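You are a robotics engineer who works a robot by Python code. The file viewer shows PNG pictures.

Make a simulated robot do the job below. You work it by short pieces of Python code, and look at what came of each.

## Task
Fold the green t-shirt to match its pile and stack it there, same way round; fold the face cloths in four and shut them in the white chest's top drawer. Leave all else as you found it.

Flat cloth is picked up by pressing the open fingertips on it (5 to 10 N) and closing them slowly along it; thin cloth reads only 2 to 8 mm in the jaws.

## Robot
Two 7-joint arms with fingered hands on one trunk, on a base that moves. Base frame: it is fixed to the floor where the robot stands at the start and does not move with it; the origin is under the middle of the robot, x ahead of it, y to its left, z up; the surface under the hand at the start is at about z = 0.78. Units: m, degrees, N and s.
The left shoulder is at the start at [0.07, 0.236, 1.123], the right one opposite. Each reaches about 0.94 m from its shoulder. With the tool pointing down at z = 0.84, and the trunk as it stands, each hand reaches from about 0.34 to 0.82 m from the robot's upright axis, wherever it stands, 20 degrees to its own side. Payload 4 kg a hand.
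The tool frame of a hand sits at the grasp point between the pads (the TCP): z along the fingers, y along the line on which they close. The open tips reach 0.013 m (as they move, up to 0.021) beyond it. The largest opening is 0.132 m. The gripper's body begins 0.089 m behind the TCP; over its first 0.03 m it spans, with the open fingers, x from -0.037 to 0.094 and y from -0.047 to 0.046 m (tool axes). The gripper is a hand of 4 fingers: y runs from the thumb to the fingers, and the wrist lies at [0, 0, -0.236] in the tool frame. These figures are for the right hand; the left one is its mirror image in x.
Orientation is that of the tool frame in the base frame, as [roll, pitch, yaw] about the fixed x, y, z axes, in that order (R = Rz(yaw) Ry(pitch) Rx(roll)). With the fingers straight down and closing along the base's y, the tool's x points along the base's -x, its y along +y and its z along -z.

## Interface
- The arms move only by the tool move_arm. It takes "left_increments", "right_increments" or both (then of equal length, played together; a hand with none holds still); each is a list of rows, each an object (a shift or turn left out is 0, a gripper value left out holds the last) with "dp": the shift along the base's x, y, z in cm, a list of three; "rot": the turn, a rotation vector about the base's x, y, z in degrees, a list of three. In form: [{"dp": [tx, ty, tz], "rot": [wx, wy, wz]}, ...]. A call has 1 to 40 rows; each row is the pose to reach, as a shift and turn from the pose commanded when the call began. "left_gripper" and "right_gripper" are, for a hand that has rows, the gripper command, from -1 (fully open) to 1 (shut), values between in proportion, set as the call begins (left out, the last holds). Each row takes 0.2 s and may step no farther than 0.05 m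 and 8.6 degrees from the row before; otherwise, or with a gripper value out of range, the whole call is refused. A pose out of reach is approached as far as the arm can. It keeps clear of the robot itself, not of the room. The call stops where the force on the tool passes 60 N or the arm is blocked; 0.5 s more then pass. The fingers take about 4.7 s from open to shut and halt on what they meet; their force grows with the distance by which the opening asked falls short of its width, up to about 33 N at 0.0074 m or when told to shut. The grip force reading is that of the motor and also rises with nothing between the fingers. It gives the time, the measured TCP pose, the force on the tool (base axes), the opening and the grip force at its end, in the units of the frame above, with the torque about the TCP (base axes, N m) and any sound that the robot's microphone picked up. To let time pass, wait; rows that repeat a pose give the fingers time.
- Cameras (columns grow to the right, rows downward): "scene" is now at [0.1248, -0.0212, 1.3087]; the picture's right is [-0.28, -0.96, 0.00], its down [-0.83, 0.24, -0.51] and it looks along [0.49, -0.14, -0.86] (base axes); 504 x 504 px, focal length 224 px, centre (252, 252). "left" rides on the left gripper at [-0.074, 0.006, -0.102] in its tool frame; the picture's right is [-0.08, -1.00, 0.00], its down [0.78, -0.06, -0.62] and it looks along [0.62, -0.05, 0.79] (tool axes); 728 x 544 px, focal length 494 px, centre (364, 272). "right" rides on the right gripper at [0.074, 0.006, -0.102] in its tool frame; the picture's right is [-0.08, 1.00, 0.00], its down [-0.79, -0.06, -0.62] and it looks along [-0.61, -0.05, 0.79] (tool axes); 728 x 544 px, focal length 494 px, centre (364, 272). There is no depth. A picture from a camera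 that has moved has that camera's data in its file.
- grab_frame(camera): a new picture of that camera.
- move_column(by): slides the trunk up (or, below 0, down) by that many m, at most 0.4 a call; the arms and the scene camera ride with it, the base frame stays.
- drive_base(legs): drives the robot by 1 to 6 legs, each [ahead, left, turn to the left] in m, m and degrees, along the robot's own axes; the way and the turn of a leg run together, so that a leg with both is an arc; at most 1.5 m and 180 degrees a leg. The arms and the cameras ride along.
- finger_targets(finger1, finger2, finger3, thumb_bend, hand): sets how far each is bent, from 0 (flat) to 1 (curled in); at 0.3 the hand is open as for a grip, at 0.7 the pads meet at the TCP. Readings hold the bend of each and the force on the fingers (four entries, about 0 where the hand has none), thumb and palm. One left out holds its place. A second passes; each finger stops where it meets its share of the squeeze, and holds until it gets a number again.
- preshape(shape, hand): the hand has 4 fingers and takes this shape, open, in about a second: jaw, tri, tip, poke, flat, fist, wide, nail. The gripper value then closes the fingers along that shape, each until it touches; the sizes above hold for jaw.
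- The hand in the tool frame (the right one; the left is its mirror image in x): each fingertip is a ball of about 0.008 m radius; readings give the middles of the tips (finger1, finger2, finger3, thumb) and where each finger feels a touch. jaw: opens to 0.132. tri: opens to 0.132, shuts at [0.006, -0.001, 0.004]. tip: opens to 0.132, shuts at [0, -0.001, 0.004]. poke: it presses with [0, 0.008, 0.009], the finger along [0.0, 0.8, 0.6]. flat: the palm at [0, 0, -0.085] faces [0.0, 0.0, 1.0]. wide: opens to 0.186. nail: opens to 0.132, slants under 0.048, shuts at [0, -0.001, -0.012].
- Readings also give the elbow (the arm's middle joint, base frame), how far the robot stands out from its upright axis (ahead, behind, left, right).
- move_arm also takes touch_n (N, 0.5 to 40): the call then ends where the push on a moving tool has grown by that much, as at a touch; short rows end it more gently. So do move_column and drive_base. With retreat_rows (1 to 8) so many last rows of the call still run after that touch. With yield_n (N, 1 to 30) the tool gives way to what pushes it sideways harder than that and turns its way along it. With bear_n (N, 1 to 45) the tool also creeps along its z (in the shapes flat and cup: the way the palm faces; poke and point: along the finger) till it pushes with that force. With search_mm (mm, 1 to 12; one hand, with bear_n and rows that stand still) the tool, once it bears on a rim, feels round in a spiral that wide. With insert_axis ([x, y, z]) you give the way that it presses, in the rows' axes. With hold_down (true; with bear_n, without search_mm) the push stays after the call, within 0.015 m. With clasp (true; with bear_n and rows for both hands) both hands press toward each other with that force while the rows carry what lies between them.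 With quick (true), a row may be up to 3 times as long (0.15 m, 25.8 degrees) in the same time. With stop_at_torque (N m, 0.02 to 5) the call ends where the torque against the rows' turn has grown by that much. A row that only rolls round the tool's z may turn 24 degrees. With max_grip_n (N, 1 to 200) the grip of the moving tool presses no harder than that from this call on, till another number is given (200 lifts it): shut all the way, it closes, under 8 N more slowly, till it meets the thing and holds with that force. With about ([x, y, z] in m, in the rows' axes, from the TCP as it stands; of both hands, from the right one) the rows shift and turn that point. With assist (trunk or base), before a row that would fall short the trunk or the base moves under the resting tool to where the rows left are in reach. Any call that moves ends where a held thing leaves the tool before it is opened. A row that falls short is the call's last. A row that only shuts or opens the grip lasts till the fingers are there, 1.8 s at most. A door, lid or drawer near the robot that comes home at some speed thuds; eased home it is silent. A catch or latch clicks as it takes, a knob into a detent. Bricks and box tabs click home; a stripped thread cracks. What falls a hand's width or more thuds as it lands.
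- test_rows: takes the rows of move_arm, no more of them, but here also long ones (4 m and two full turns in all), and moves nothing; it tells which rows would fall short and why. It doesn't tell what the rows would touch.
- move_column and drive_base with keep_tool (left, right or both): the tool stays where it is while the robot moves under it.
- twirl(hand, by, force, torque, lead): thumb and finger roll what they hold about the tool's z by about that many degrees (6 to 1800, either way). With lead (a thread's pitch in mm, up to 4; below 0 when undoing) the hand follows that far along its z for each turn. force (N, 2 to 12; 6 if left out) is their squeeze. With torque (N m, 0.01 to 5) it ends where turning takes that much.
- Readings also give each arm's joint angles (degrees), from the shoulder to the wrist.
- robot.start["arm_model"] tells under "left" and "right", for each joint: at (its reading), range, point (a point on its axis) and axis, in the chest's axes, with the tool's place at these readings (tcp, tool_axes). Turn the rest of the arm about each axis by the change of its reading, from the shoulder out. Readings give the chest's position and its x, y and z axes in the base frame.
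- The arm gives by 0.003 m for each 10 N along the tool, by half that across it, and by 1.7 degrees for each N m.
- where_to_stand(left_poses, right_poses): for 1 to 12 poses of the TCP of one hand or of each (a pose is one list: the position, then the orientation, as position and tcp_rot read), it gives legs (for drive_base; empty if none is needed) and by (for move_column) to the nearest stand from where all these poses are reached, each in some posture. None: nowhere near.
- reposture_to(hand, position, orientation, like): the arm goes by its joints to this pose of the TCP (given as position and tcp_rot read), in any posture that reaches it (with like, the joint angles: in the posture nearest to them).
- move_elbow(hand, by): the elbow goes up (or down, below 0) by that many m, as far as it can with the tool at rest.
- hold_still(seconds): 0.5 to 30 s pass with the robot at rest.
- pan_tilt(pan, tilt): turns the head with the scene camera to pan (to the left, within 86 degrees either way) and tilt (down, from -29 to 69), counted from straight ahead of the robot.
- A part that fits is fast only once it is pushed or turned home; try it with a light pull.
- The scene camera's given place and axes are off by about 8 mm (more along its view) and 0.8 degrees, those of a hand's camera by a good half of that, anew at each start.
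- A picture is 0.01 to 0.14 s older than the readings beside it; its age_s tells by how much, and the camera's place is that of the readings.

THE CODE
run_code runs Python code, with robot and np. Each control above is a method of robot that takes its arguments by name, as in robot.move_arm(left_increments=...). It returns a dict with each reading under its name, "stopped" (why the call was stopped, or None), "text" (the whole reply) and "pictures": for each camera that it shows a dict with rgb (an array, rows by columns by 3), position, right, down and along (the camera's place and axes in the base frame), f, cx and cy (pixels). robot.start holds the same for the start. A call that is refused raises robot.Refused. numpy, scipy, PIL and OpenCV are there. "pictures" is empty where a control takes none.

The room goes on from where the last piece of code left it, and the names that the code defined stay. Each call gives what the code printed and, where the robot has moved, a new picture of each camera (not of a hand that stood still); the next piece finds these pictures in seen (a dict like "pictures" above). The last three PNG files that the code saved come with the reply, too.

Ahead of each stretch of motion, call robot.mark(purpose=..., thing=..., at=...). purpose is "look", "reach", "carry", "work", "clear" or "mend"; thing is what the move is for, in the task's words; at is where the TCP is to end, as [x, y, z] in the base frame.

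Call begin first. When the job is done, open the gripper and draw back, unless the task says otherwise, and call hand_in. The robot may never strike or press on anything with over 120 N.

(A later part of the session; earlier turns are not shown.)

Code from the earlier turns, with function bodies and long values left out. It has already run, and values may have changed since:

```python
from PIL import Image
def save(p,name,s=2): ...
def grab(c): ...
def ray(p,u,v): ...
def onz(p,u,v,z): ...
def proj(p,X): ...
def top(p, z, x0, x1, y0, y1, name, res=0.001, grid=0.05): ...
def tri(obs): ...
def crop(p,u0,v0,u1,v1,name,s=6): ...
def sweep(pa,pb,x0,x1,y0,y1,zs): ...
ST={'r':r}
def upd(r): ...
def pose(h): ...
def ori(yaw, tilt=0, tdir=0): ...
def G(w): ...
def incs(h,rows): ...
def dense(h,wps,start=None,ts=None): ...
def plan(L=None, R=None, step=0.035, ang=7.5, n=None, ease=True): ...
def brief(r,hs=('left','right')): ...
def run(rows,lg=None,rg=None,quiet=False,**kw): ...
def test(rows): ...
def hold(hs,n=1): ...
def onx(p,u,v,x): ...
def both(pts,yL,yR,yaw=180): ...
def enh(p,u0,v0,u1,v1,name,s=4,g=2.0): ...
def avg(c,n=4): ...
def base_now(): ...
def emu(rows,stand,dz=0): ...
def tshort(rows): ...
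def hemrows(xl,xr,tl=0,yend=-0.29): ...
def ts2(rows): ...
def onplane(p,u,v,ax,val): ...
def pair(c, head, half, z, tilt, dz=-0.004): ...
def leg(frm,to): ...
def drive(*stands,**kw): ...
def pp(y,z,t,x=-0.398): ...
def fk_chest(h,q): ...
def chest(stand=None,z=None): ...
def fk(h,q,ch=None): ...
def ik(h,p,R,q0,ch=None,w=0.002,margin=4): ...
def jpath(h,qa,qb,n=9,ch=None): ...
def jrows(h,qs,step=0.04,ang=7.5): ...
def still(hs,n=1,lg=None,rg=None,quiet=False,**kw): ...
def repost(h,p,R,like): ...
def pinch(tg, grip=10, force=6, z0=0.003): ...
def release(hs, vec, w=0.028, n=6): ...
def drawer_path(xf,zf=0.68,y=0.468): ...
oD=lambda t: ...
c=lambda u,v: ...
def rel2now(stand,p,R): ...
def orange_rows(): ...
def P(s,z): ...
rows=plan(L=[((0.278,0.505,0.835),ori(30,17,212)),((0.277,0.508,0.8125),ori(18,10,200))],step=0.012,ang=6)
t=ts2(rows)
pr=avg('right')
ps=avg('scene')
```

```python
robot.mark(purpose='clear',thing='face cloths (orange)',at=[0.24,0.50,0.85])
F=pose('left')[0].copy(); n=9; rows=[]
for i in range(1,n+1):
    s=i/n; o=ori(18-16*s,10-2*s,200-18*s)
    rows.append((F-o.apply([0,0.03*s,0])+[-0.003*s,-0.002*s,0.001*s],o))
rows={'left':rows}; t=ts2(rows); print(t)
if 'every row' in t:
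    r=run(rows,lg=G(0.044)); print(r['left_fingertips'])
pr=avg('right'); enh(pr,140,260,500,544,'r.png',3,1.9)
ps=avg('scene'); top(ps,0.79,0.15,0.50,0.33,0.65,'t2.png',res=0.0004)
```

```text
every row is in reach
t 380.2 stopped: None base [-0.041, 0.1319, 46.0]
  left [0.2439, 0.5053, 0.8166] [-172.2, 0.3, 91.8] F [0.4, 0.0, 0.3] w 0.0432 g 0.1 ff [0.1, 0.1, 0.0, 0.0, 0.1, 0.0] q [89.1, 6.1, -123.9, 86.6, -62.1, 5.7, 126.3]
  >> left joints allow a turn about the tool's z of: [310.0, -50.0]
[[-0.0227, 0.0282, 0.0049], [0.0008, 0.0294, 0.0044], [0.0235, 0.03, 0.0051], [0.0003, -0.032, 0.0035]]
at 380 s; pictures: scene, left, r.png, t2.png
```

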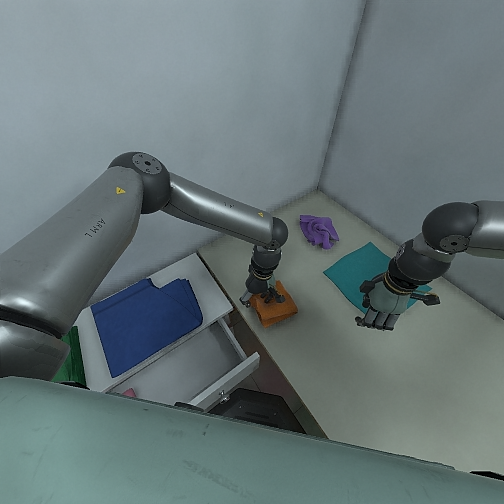

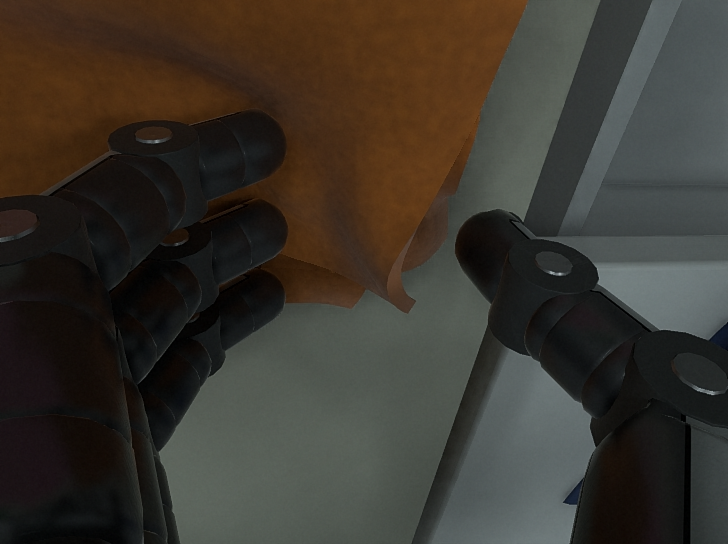

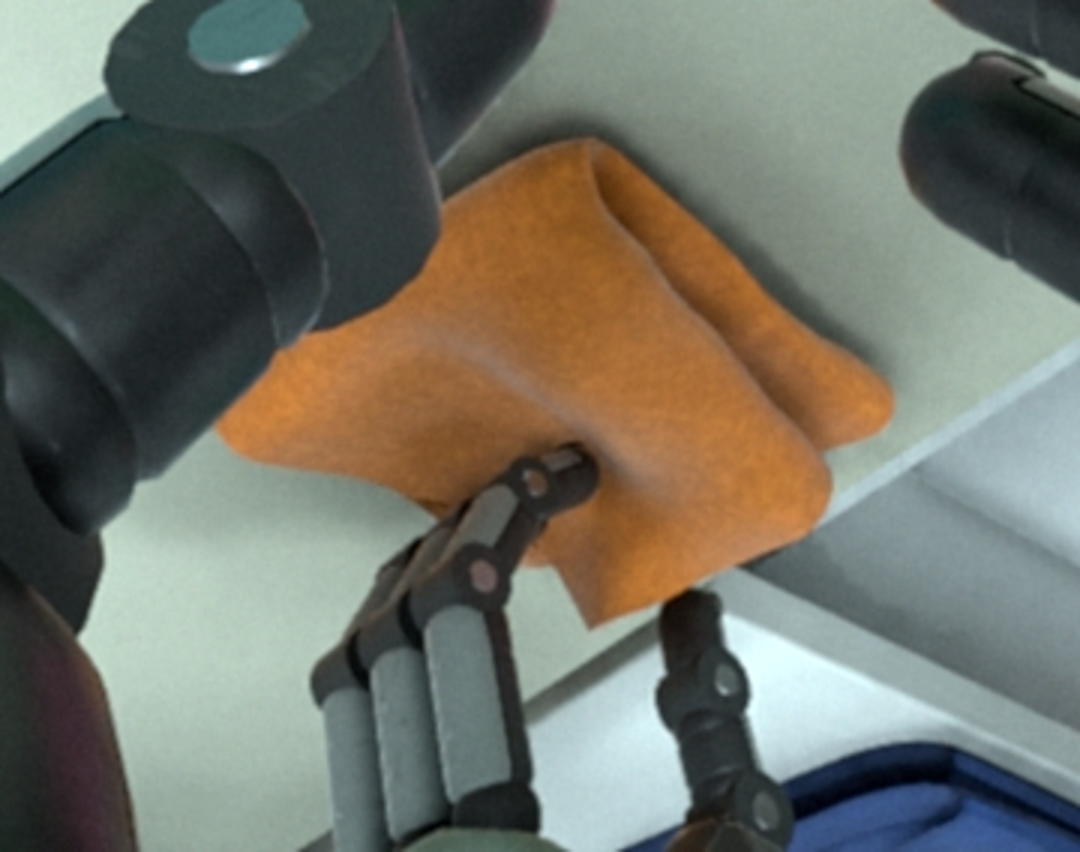

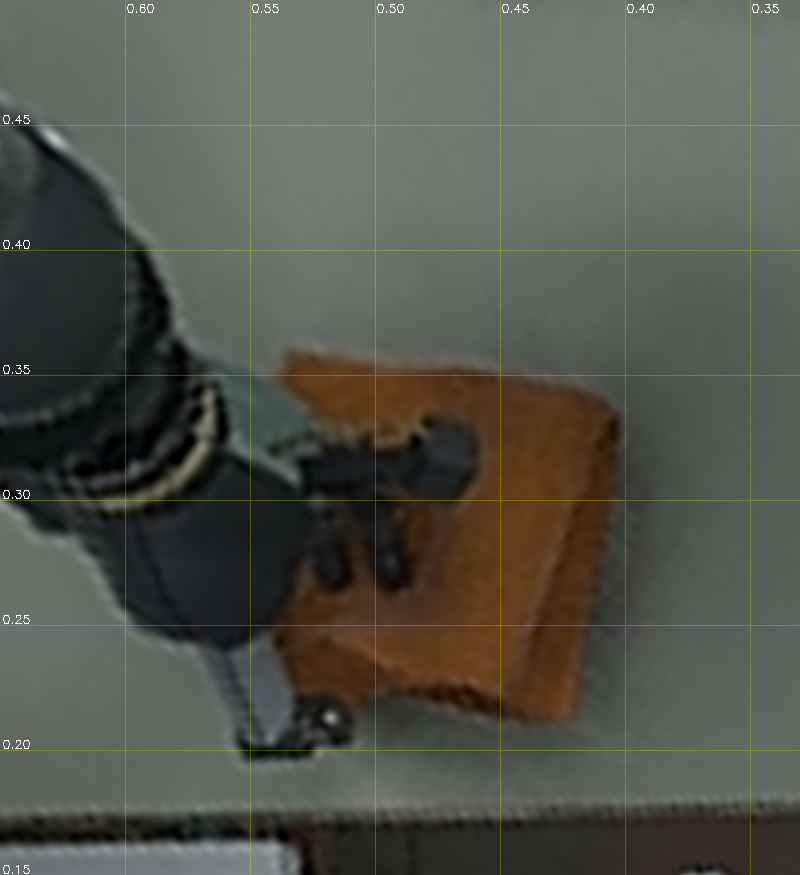

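```python
robot.mark(purpose='reach',thing='face cloths (orange)',at=[0.338,0.474,0.806])
rows=plan(L=[((0.243,0.503,0.845),ori(0,8,180)),((0.285,0.49,0.87),ori(356,10,176)),((0.337,0.474,0.866),ori(352,12,172))],step=0.025); t=ts2(rows); print(t)
if 'every row' in t:
    r=run(rows,lg=G(0.036))
pl=avg('left'); top(pl,0.797,0.19,0.40,0.38,0.58,'t.png',res=0.0003,grid=0.02)
pr=avg('right'); enh(pr,140,260,500,544,'r.png',3,1.9)
ps=avg('scene'); top(ps,0.79,0.15,0.50,0.33,0.65,'t2.png',res=0.0004)
```

```text
every row is in reach
t 382.0 stopped: None base [-0.041, 0.1319, 46.0]
  left [0.3371, 0.4744, 0.8656] [-168.0, -0.1, 82.0] F [-0.1, 0.4, -0.6] w 0.036 g 0.0 ff [0.0, 0.0, 0.0, 0.0, 0.0, 0.0] q [92.2, -13.8, -125.2, 62.6, -69.8, 22.2, 112.5]
  >> left joints allow a turn about the tool's z of: [300.0, -70.0]
at 382 s; pictures: scene, left, t.png, r.png, t2.png
```

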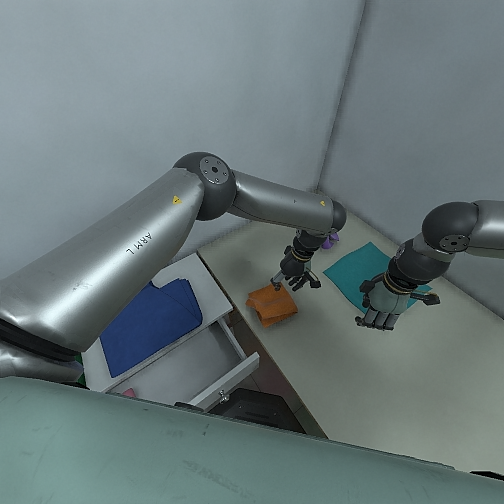

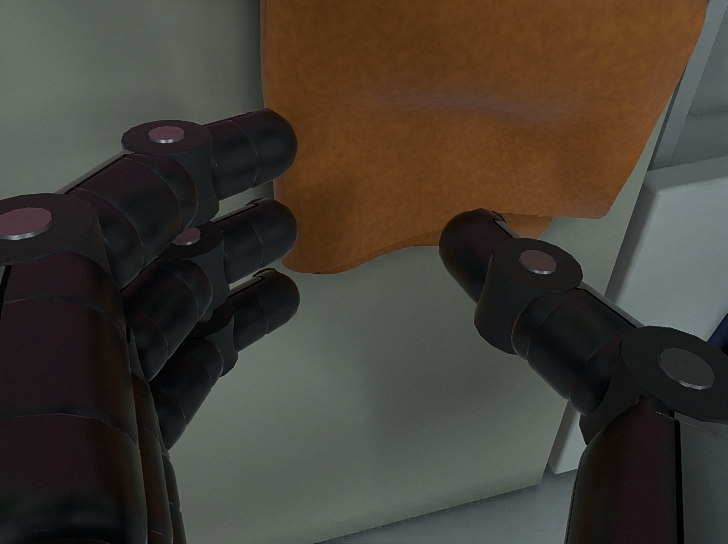

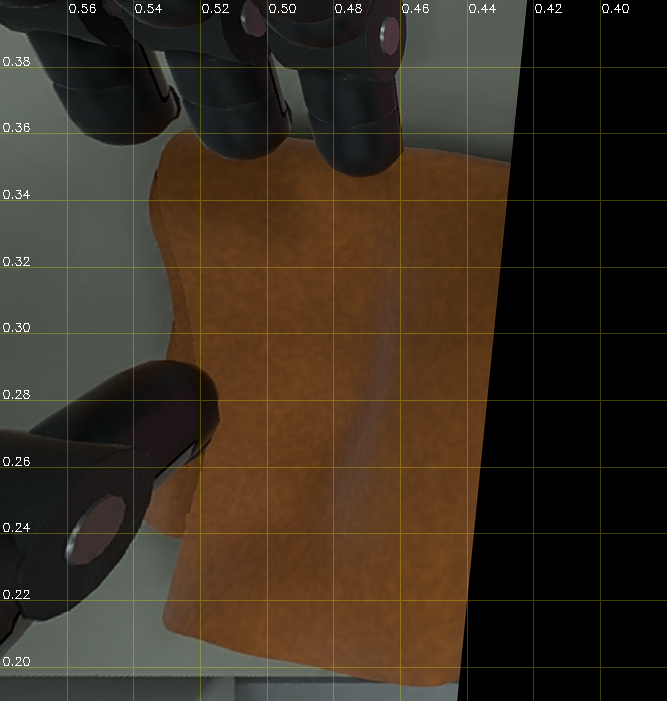

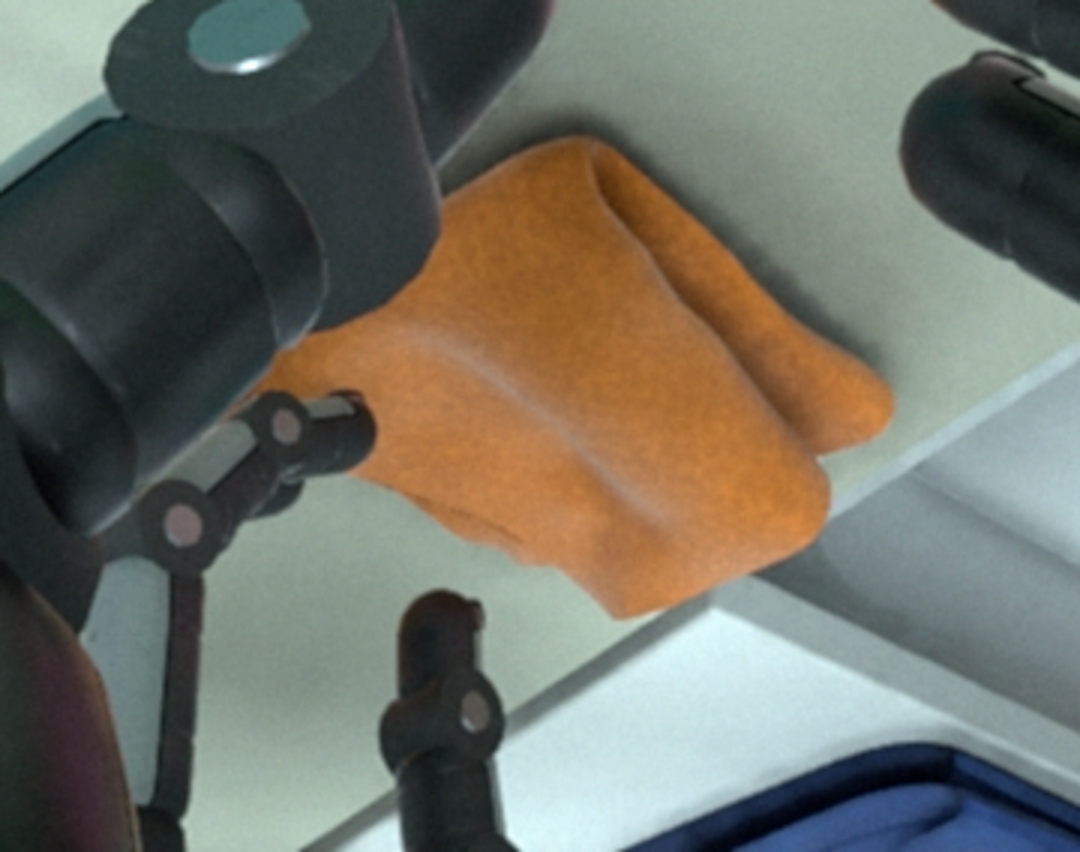

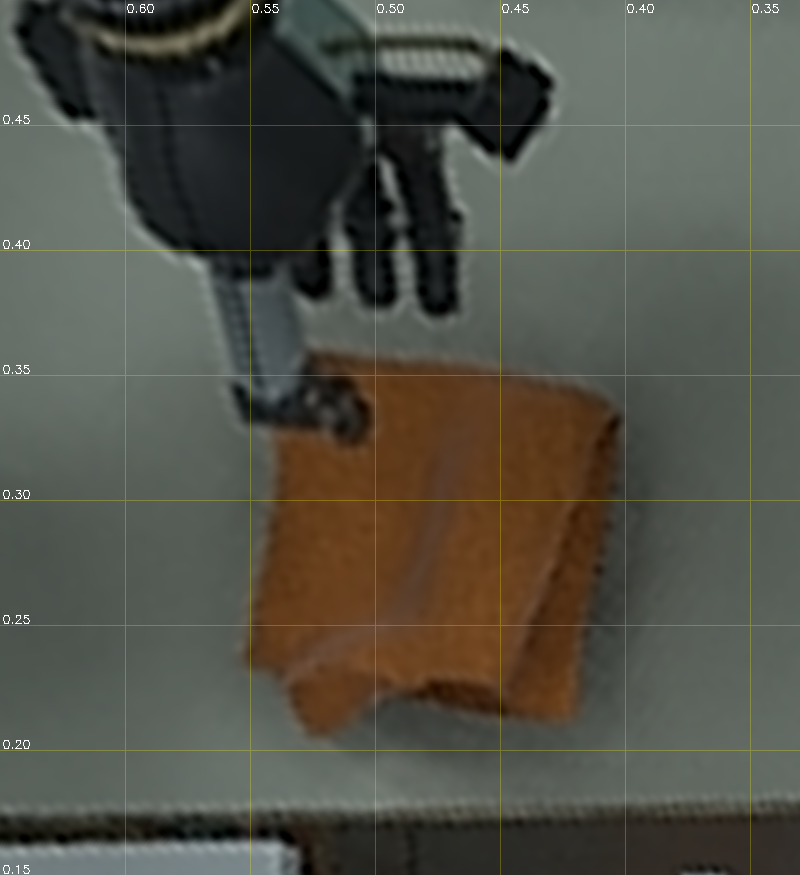

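```python
o=ori(354,12,174)
rows=plan(L=[((0.340,0.470,0.832),o),((0.340,0.470,0.809),o)],step=0.022); t=ts2(rows); print(t)
if 'every row' in t:
    run(rows,quiet=True)
    r=still(('left',),6,bear_n=5)
    r=still(('left',),1,lg=1,bear_n=5,max_grip_n=9); print(r['left_fingertips'])
pl=avg('left'); enh(pl,150,20,600,420,'l.png',2,2.0)
pr=avg('right'); enh(pr,140,260,500,544,'r.png',3,1.9)
```

```text
every row is in reach
t 385.0 stopped: None base [-0.041, 0.1319, 46.0]
  left [0.3387, 0.4699, 0.8019] [-168.0, 0.0, 83.9] F [0.8, -0.4, 4.2] w 0.0366 g 0.2 ff [1.4, 1.1, 0.0, 0.0, 0.0, 0.1] q [83.0, -17.6, -129.0, 51.1, -67.6, 20.9, 110.1]
  >> left joints allow a turn about the tool's z of: [290.0, -70.0]
t 387.9 stopped: None base [-0.041, 0.1319, 46.0]
  left [0.338, 0.47, 0.8009] [-167.7, 0.0, 83.9] F [0.8, 0.0, 6.0] w 0.0109 g 9.0 ff [0.0, 0.0, 0.0, 0.0, 0.1, 0.0] q [82.8, -17.8, -129.2, 50.7, -67.7, 21.1, 109.9]
  >> left joints allow a turn about the tool's z of: [290.0, -80.0]
[[-0.0237, 0.0014, 0.0042], [0.0005, 0.0032, 0.0042], [0.0228, 0.0022, 0.0032], [0.0, -0.0253, 0.0041]]
at 388 s; pictures: scene, left, l.png, r.png
```

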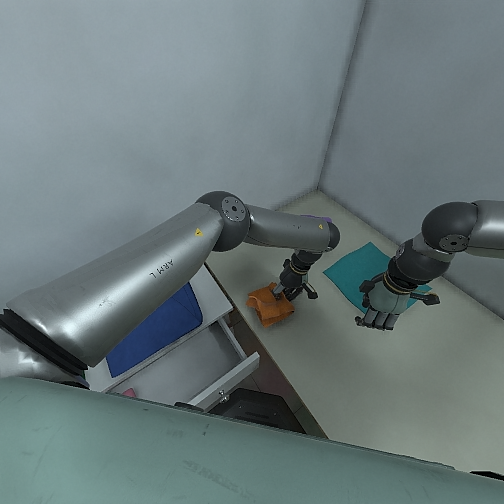

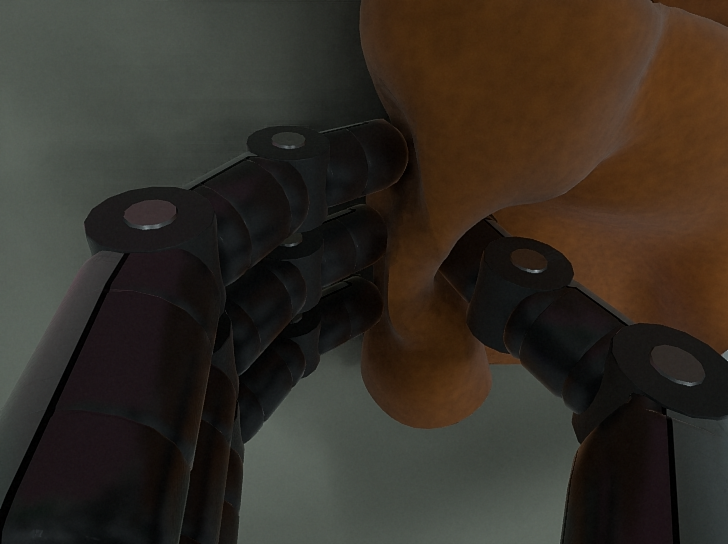

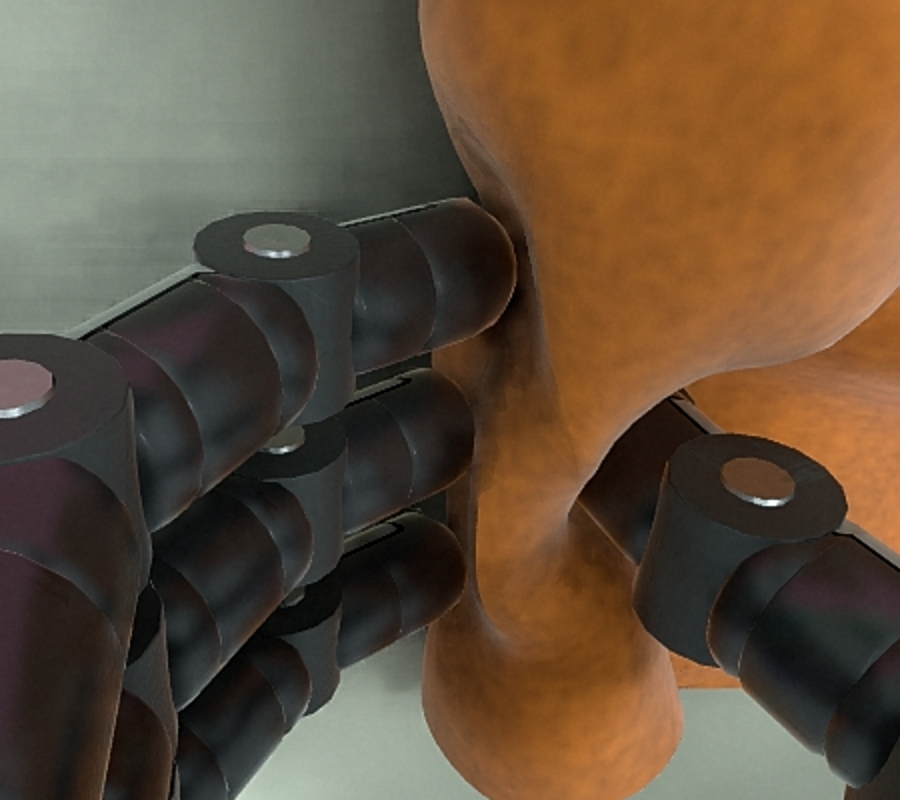

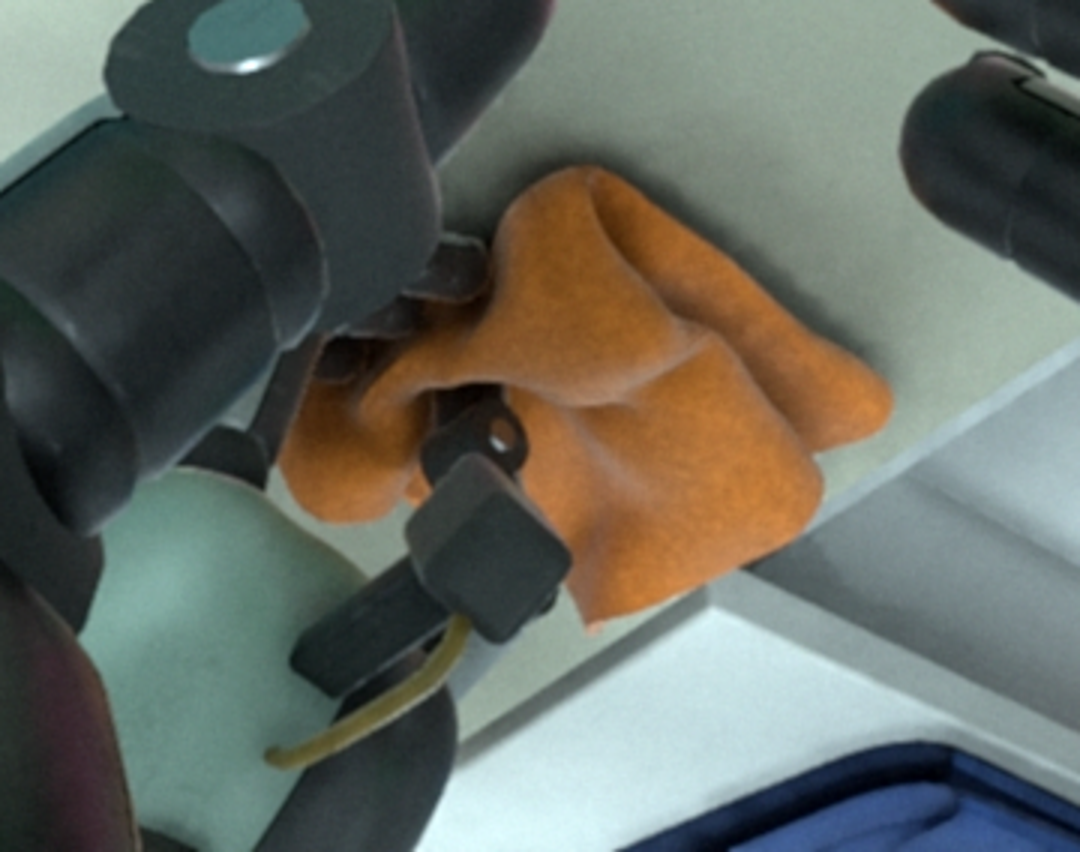

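```python
robot.mark(purpose='carry',thing='face cloths (orange)',at=[-0.105,0.483,0.657])
rows=plan(L=[((0.333,0.470,0.835),ori(355,14,175)),((0.305,0.471,0.895),ori(357,20,177)),((0.265,0.472,0.965),ori(360,24,180))],step=0.025); t=ts2(rows); print(t)
if 'every row' in t:
    r=run(rows); print(r['left_fingertips'])
pl=avg('left'); enh(pl,100,0,728,480,'l.png',2,2.0)
pr=avg('right'); Image.fromarray(pr['rgb']).save('r.png')
ps=avg('scene'); enh(ps,200,230,340,350,'s.png',7,1.6)
```

```text
every row is in reach
t 390.2 stopped: None base [-0.041, 0.1319, 46.0]
  left [0.265, 0.4717, 0.9636] [-156.4, 0.0, 90.2] F [-0.1, 0.6, -1.3] w 0.0083 g 9.2 ff [0.1, 0.0, 0.1, 0.0, 0.0, 0.0] q [107.8, -11.3, -128.0, 78.5, -72.9, 40.1, 124.8]
  >> left joints allow a turn about the tool's z of: [310.0, -50.0]
[[-0.0227, 0.0002, 0.0033], [0.0004, 0.0017, 0.0059], [0.0228, 0.0002, 0.0025], [0.0001, -0.0231, 0.0032]]
at 391 s; pictures: scene, left, l.png, r.png, s.png
```

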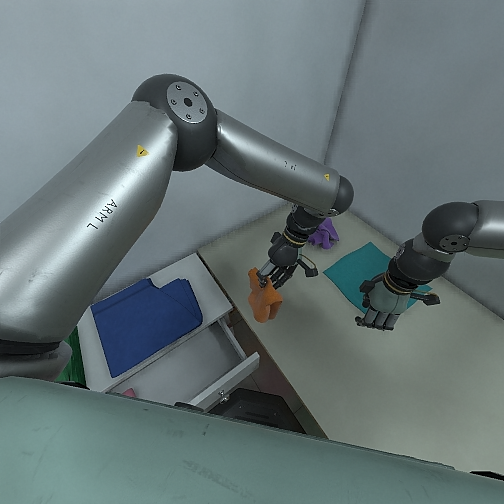

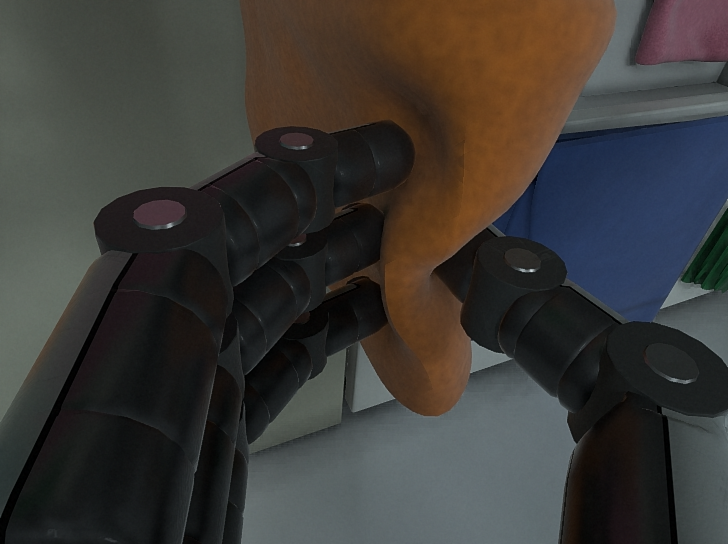

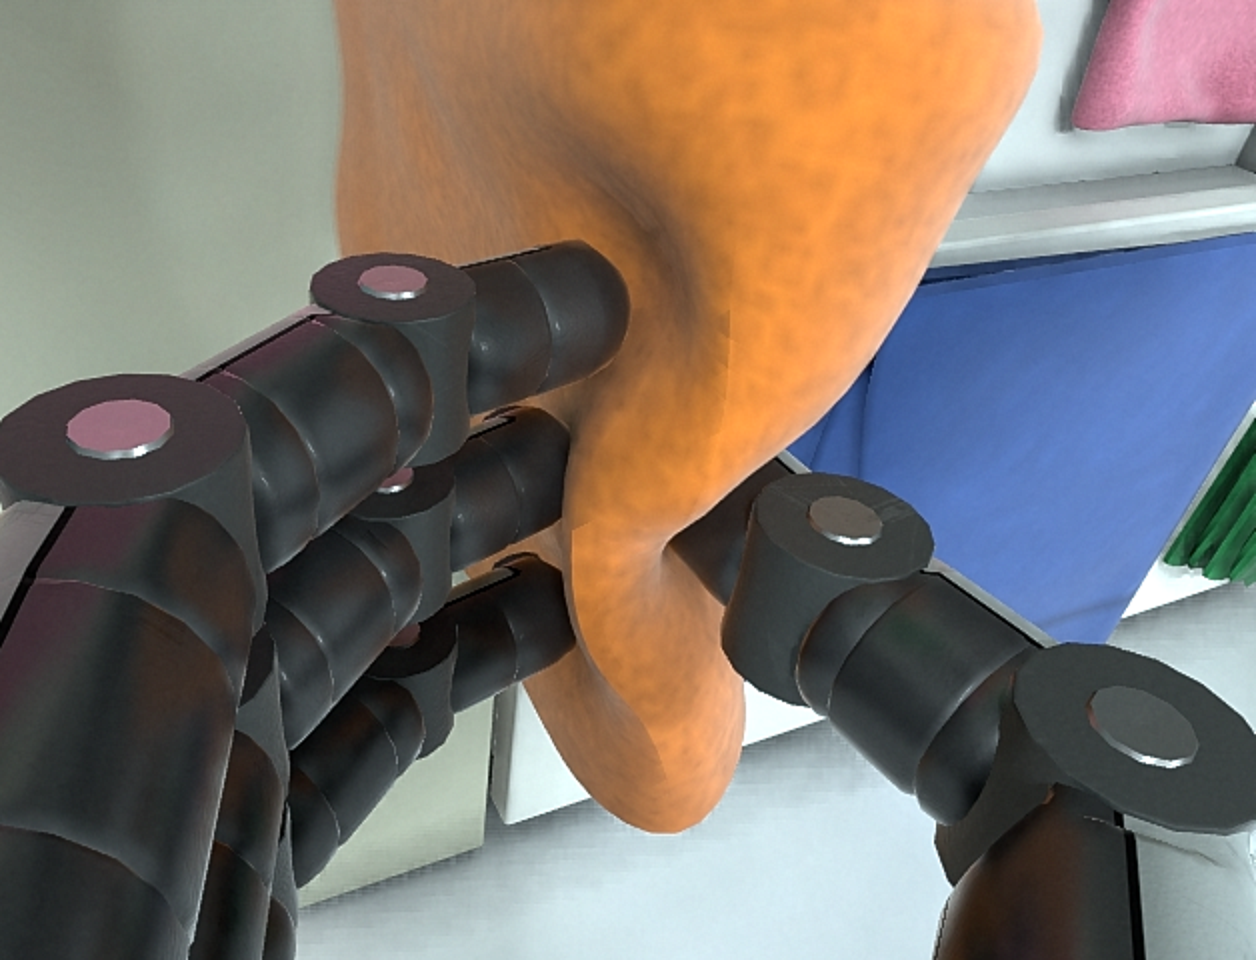

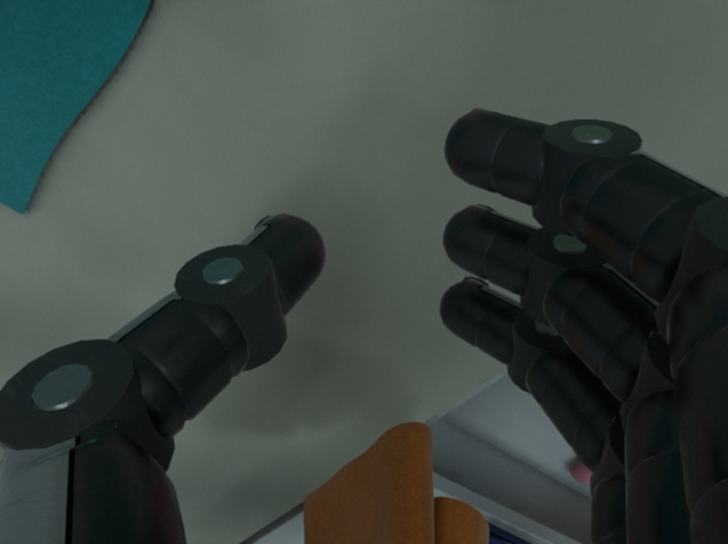

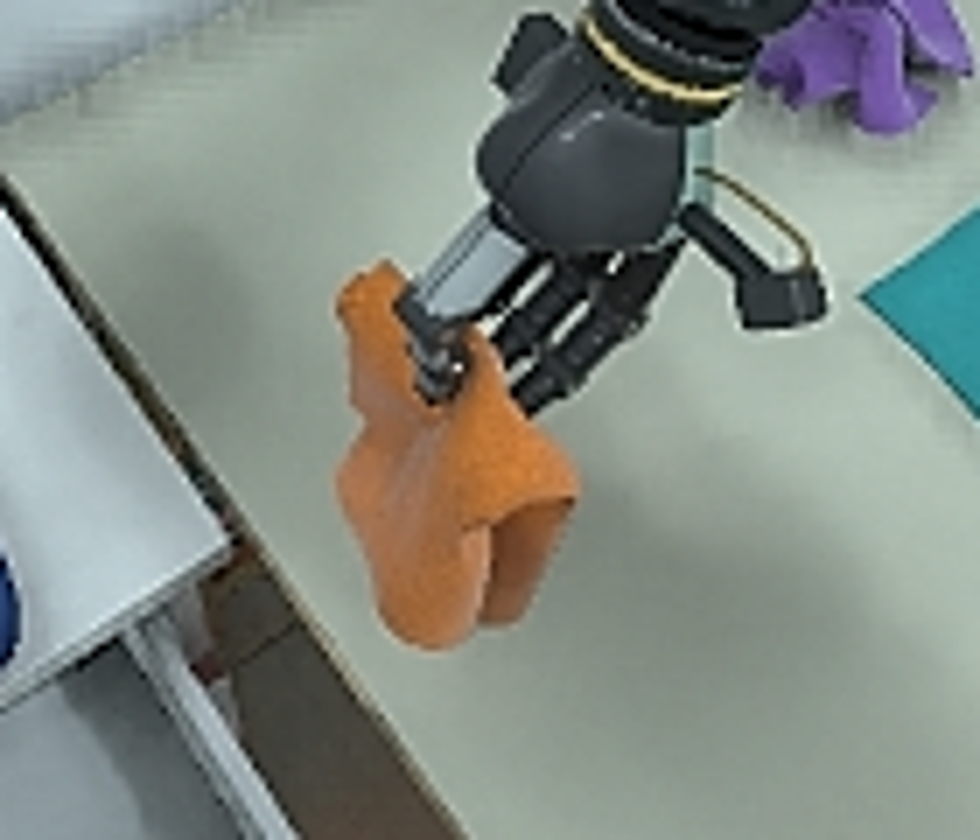

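```python
def dpath(xf,dz=0):
    d=xf+0.252
    P=[((-0.26,0.462,0.92),28),((-0.365,0.46,0.83),28),((-0.375,0.46,0.755+dz),28),((-0.335,0.463,0.72+dz),28),((-0.28,0.466,0.70+dz),26),((-0.268,0.482,0.685+dz),26),((-0.252,0.483,0.657+dz),26)]
    return [((p[0]+d,p[1],p[2]),oD(t)) for p,t in P]
W=[((0.10,0.468,0.965),oD(27))]+dpath(-0.10)
q=np.array(ST['r']['left_joints'] if 'left_joints' in ST['r'] else [107.8,-11.3,-128.0,78.5,-72.9,40.1,124.8])
for p,R in W:
    q,e,a=ik('left',np.array(p),R,q); print(np.round(p,3),np.round(q),round(e,4),round(a,1),np.round(fk('left',q,chest())[2],2) if True else '')
rows=plan(L=W[:4],step=0.04); print(len(rows['left']),ts2(rows))
rows=plan(L=W,step=0.04); print(len(rows['left']),ts2(rows))
```

```text
[0.1   0.468 0.965] [ 111.    8. -125.  115.  -69.   28.  141.] 0.0 0.0 [[-0.11  0.3   1.31]
 [-0.16  0.35  1.31]
 [-0.11  0.43  1.35]
 [ 0.05  0.6   1.42]
 [ 0.21  0.44  1.25]
 [ 0.21  0.47  1.18]
 [ 0.18  0.47  1.13]]
[-0.108  0.462  0.92 ] [  94.   34. -127.  140.  -80.    3.  147.] 0.0095 3.1 [[-0.11  0.3   1.31]
 [-0.16  0.35  1.31]
 [-0.15  0.45  1.32]
 [-0.08  0.68  1.31]
 [ 0.06  0.47  1.19]
 [ 0.02  0.47  1.12]
 [-0.01  0.47  1.07]]
[-0.213  0.46   0.83 ] [  81.   46. -143.  139.  -74.  -27.  138.] 0.0 0.0 [[-0.11  0.3   1.31]
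 [-0.16  0.35  1.31]
 [-0.17  0.45  1.3 ]
 [-0.16  0.69  1.24]
 [-0.05  0.48  1.09]
 [-0.1   0.46  1.04]
 [-0.13  0.46  0.99]]
[-0.223  0.46   0.755] [  71.   44. -143.  125.  -65.  -32.  127.] 0.0 0.0 [[-0.11  0.3   1.31]
 [-0.16  0.35  1.31]
 [-0.17  0.45  1.28]
 [-0.16  0.68  1.2 ]
 [-0.06  0.49  1.01]
 [-0.11  0.46  0.96]
 [-0.14  0.46  0.92]]
[-0.183  0.463  0.72 ] [  67.   37. -139.  117.  -64.  -27.  127.] 0.0 0.0 [[-0.11  0.3   1.31]
 [-0.16  0.35  1.31]
 [-0.16  0.44  1.28]
 [-0.12  0.67  1.18]
 [-0.02  0.49  0.98]
 [-0.07  0.46  0.93]
 [-0.1   0.46  0.88]]
[-0.128  0.466  0.7  ] [  67.   32. -136.  110.  -64.  -23.  126.] 0.0 0.0 [[-0.11  0.3   1.31]
 [-0.16  0.35  1.31]
 [-0.15  0.44  1.27]
 [-0.09  0.66  1.17]
 [ 0.02  0.49  0.97]
 [-0.02  0.47  0.91]
 [-0.05  0.47  0.86]]
[-0.116  0.482  0.685] [  66.   31. -136.  105.  -62.  -21.  122.] 0.0 0.0 [[-0.11  0.3   1.31]
 [-0.16  0.35  1.31]
 [-0.14  0.44  1.27]
 [-0.09  0.65  1.16]
 [ 0.03  0.51  0.96]
 [-0.01  0.48  0.9 ]
 [-0.04  0.48  0.85]]
[-0.1    0.483  0.657] [  63.   27. -135.   98.  -60.  -19.  120.] 0.0 0.0 [[-0.11  0.3   1.31]
 [-0.16  0.35  1.31]
 [-0.14  0.44  1.27]
 [-0.07  0.64  1.15]
 [ 0.05  0.51  0.93]
 [ 0.    0.48  0.87]
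 [-0.02  0.48  0.82]]
17 left hand would fall short: row 11, 12, 13 (row 11: joint 4, 5 at its end (1 is at the shoulder); short by 0.029 m and 0.0 degrees
21 left hand would fall short: row 11, 12 (row 11: joint 4, 5 at its end (1 is at the shoulder); short by 0.04 m and 0.0 degrees
at 392 s; pictures: scene
```

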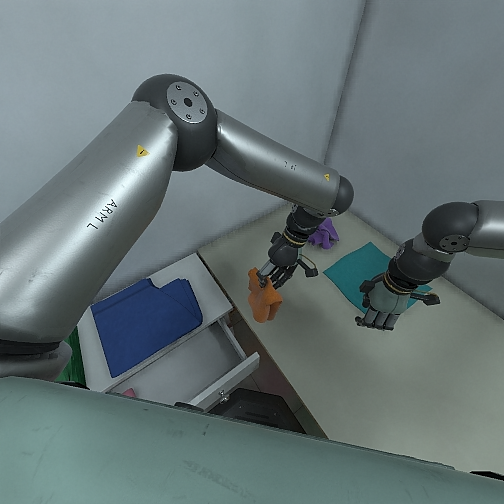

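```python
xf=-0.075
W=[((0.14,0.466,0.945),oD(25)),((0.04,0.463,0.875),oD(25)),((-0.07,0.462,0.805),oD(24)),((-0.17,0.462,0.775),oD(24)),((-0.197,0.462,0.755),oD(25))]
W2=dpath(xf)[3:]
rows=plan(L=W,step=0.035); print(len(rows['left']),ts2(rows))
r2=plan(L=W+W2,step=0.04); print(len(r2['left']),ts2(r2))
q=np.array([107.8,-11.3,-128.0,78.5,-72.9,40.1,124.8])
for p,R in W+W2:
    q,e,a=ik('left',np.array(p),R,q); print(np.round(p,3),np.round(q),round(e,4),round(a,1))
```

```text
17 every row is in reach
19 every row is in reach
[0.14  0.466 0.945] [ 108.    4. -126.  107.  -69.   27.  139.] 0.0 0.0
[0.04  0.463 0.875] [ 101.   12. -133.  120.  -63.   11.  144.] 0.0 0.0
[-0.07   0.462  0.805] [  89.   21. -143.  126.  -60.  -11.  142.] 0.0 0.0
[-0.17   0.462  0.775] [  77.   39. -143.  129.  -64.  -28.  132.] 0.0 0.0
[-0.197  0.462  0.755] [  73.   43. -143.  126.  -63.  -32.  128.] 0.0 0.0
[-0.158  0.463  0.72 ] [  69.   33. -139.  115.  -64.  -24.  129.] 0.0 0.0
[-0.103  0.466  0.7  ] [  68.   28. -136.  108.  -64.  -20.  128.] 0.0 0.0
[-0.091  0.482  0.685] [  67.   27. -135.  103.  -63.  -18.  124.] 0.0 0.0
[-0.075  0.483  0.657] [  65.   24. -135.   96.  -61.  -16.  121.] 0.0 0.0
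at 392 s; pictures: scene
```

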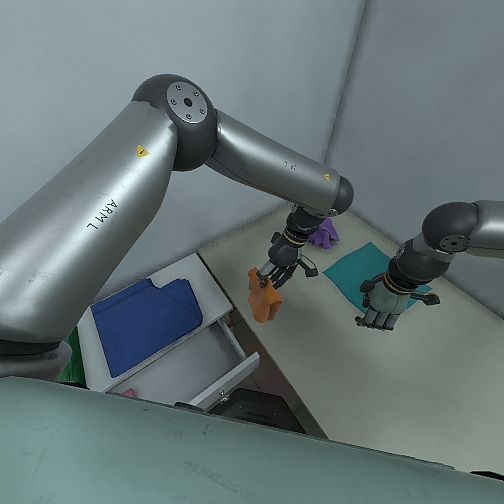

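```python
r=run(rows,touch_n=None) if False else run(rows)
pl=avg('left'); Image.fromarray(np.clip(pl['rgb']*1.6,0,255).astype(np.uint8)).save('l.png')
ps=avg('scene'); enh(ps,60,290,280,440,'s.png',5,1.6)
```

```text
t 396.4 stopped: None base [-0.041, 0.1319, 46.0]
  left [-0.1973, 0.4622, 0.7553] [-155.2, -0.3, 89.9] F [0.0, 0.4, -1.0] w 0.0076 g 8.9 ff [0.0, 0.1, 0.0, 0.0, 0.0, 0.0] q [66.6, 47.5, -133.9, 126.0, -70.0, -34.6, 126.4]
  >> left joints allow a turn about the tool's z of: [300.0, -50.0]
at 397 s; pictures: scene, left, l.png, s.png
```

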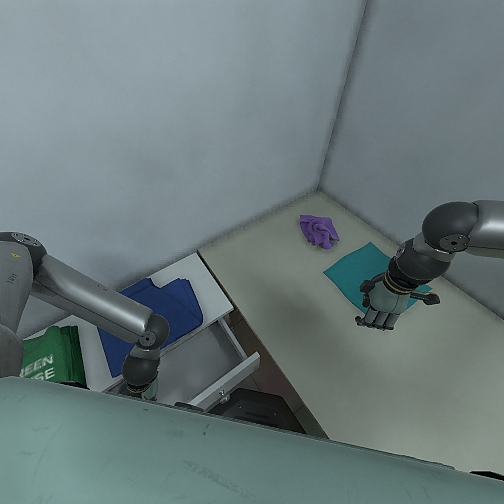

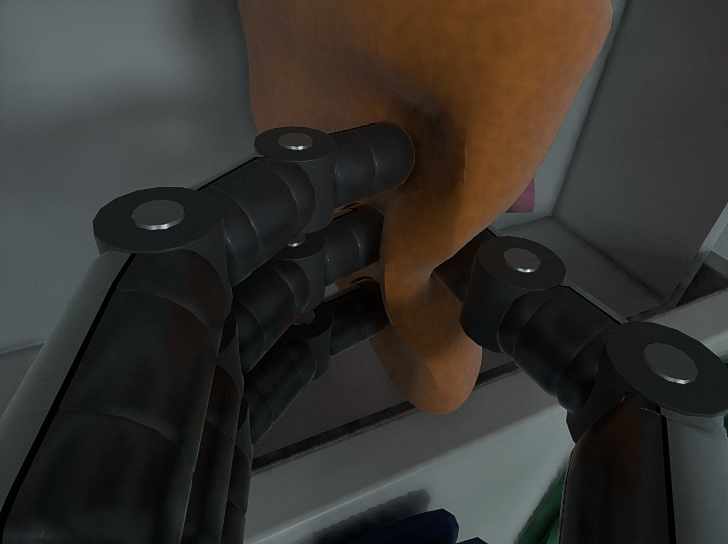

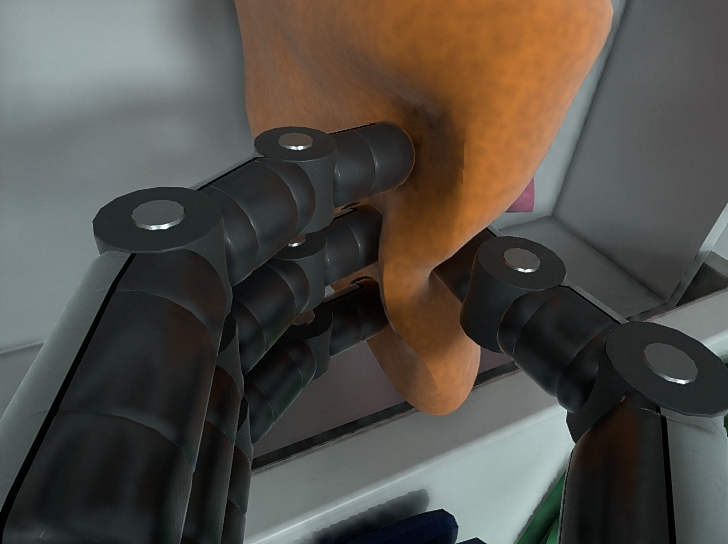

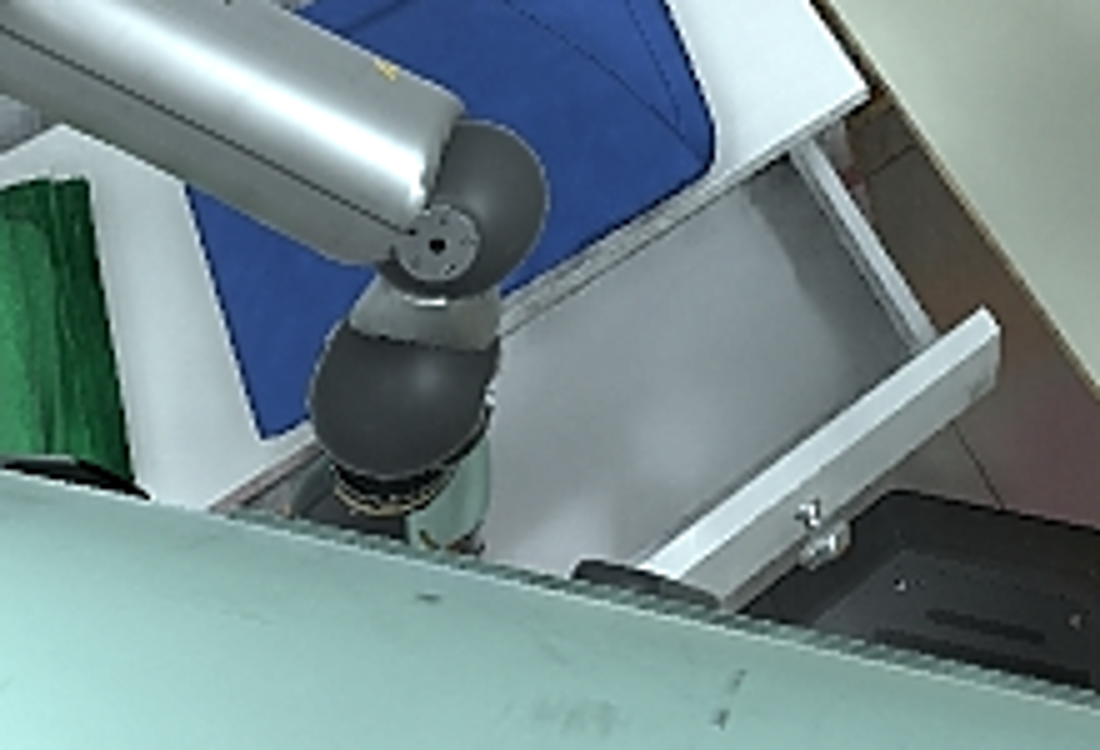

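```python
rows=plan(L=W2,step=0.02); t=ts2(rows); print(t)
if 'every row' in t:
    r=run(rows,touch_n=3)
pl=avg('left'); Image.fromarray(np.clip(pl['rgb']*1.6,0,255).astype(np.uint8)).save('l.png')
ps=avg('scene'); enh(ps,60,290,280,440,'s.png',5,1.6)
```

```text
every row is in reach
t 403.8 stopped: None base [-0.041, 0.1319, 46.0]
  left [-0.0748, 0.4826, 0.6562] [-153.8, 0.3, 89.9] F [-0.1, 0.4, -0.7] w 0.0076 g 8.7 ff [0.1, 0.1, 0.0, 0.0, 0.0, 0.0] q [59.6, 27.4, -126.4, 94.6, -66.7, -20.3, 117.5]
  >> left joints allow a turn about the tool's z of: [290.0, -60.0]
at 404 s; pictures: scene, left, l.png, s.png
```

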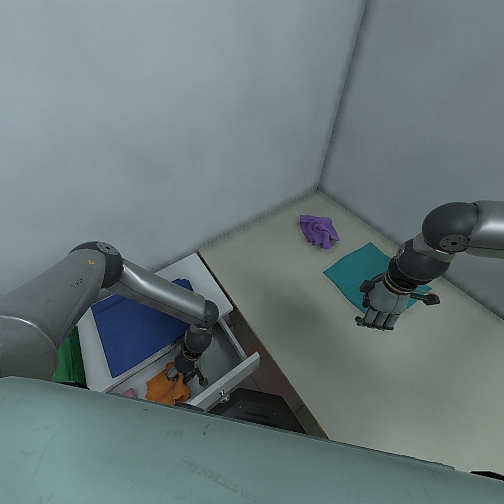

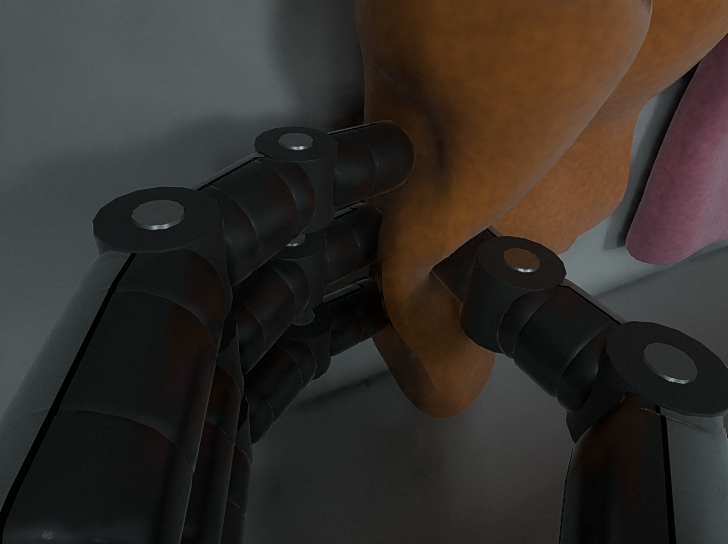

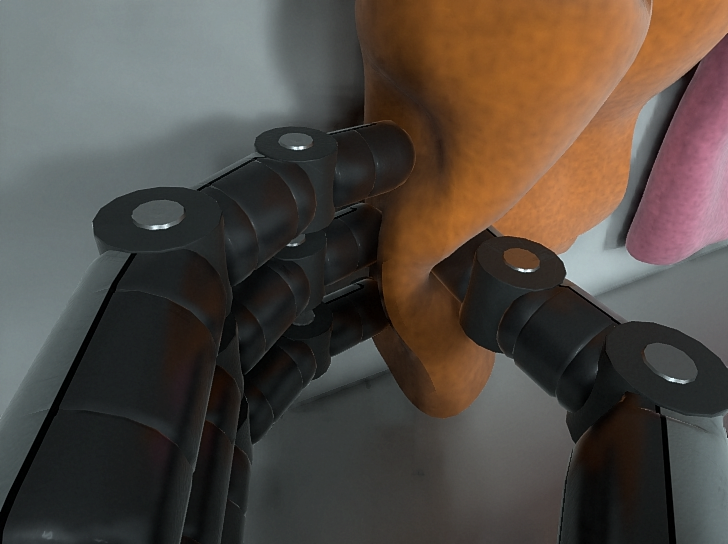

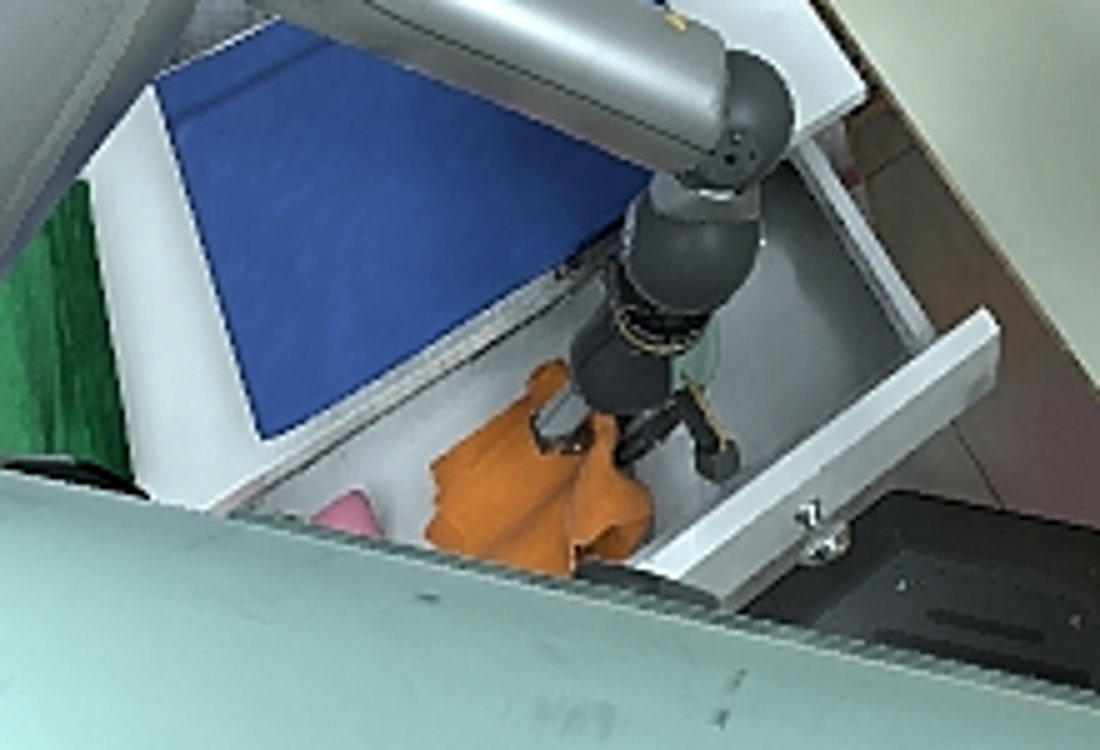

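```python
robot.mark(purpose='clear',thing='face cloths (orange)',at=[-0.02,0.48,0.73])
release(('left',),(0.014,0,0),w=0.036,n=7)
rows=plan(L=[((-0.036,0.483,0.672),oD(26)),((-0.02,0.48,0.725),oD(24))],step=0.02); t=ts2(rows); print(t)
if 'every row' in t: r=run(rows)
pl=avg('left'); Image.fromarray(np.clip(pl['rgb']*1.6,0,255).astype(np.uint8)).save('l.png')
ps=avg('scene'); enh(ps,60,290,280,440,'s.png',5,1.6)
top(pl,0.635,-0.40,0.02,0.36,0.62,'t.png',res=0.0005,grid=0.02)
```

```text
t 405.7 stopped: None base [-0.041, 0.1319, 46.0]
  left [-0.0603, 0.4828, 0.6566] [-153.8, 0.3, 89.9] F [-0.1, 0.4, -1.0] w 0.037 g 0.1 ff [0.1, 0.1, 0.0, 0.1, 0.1, 0.0] q [59.7, 25.8, -125.5, 92.9, -67.6, -19.1, 117.5]
  >> left joints allow a turn about the tool's z of: [300.0, -60.0]
every row is in reach
t 407.6 stopped: None base [-0.041, 0.1319, 46.0]
  left [-0.0206, 0.4798, 0.7247] [-156.0, 0.0, 90.1] F [-0.3, 0.7, -0.8] w 0.037 g 0.0 ff [0.1, 0.0, 0.1, 0.0, 0.0, 0.1] q [67.0, 26.5, -121.4, 103.6, -74.9, -16.7, 125.8]
  >> left joints allow a turn about the tool's z of: [300.0, -50.0]
at 408 s; pictures: scene, left, l.png, s.png, t.png
```

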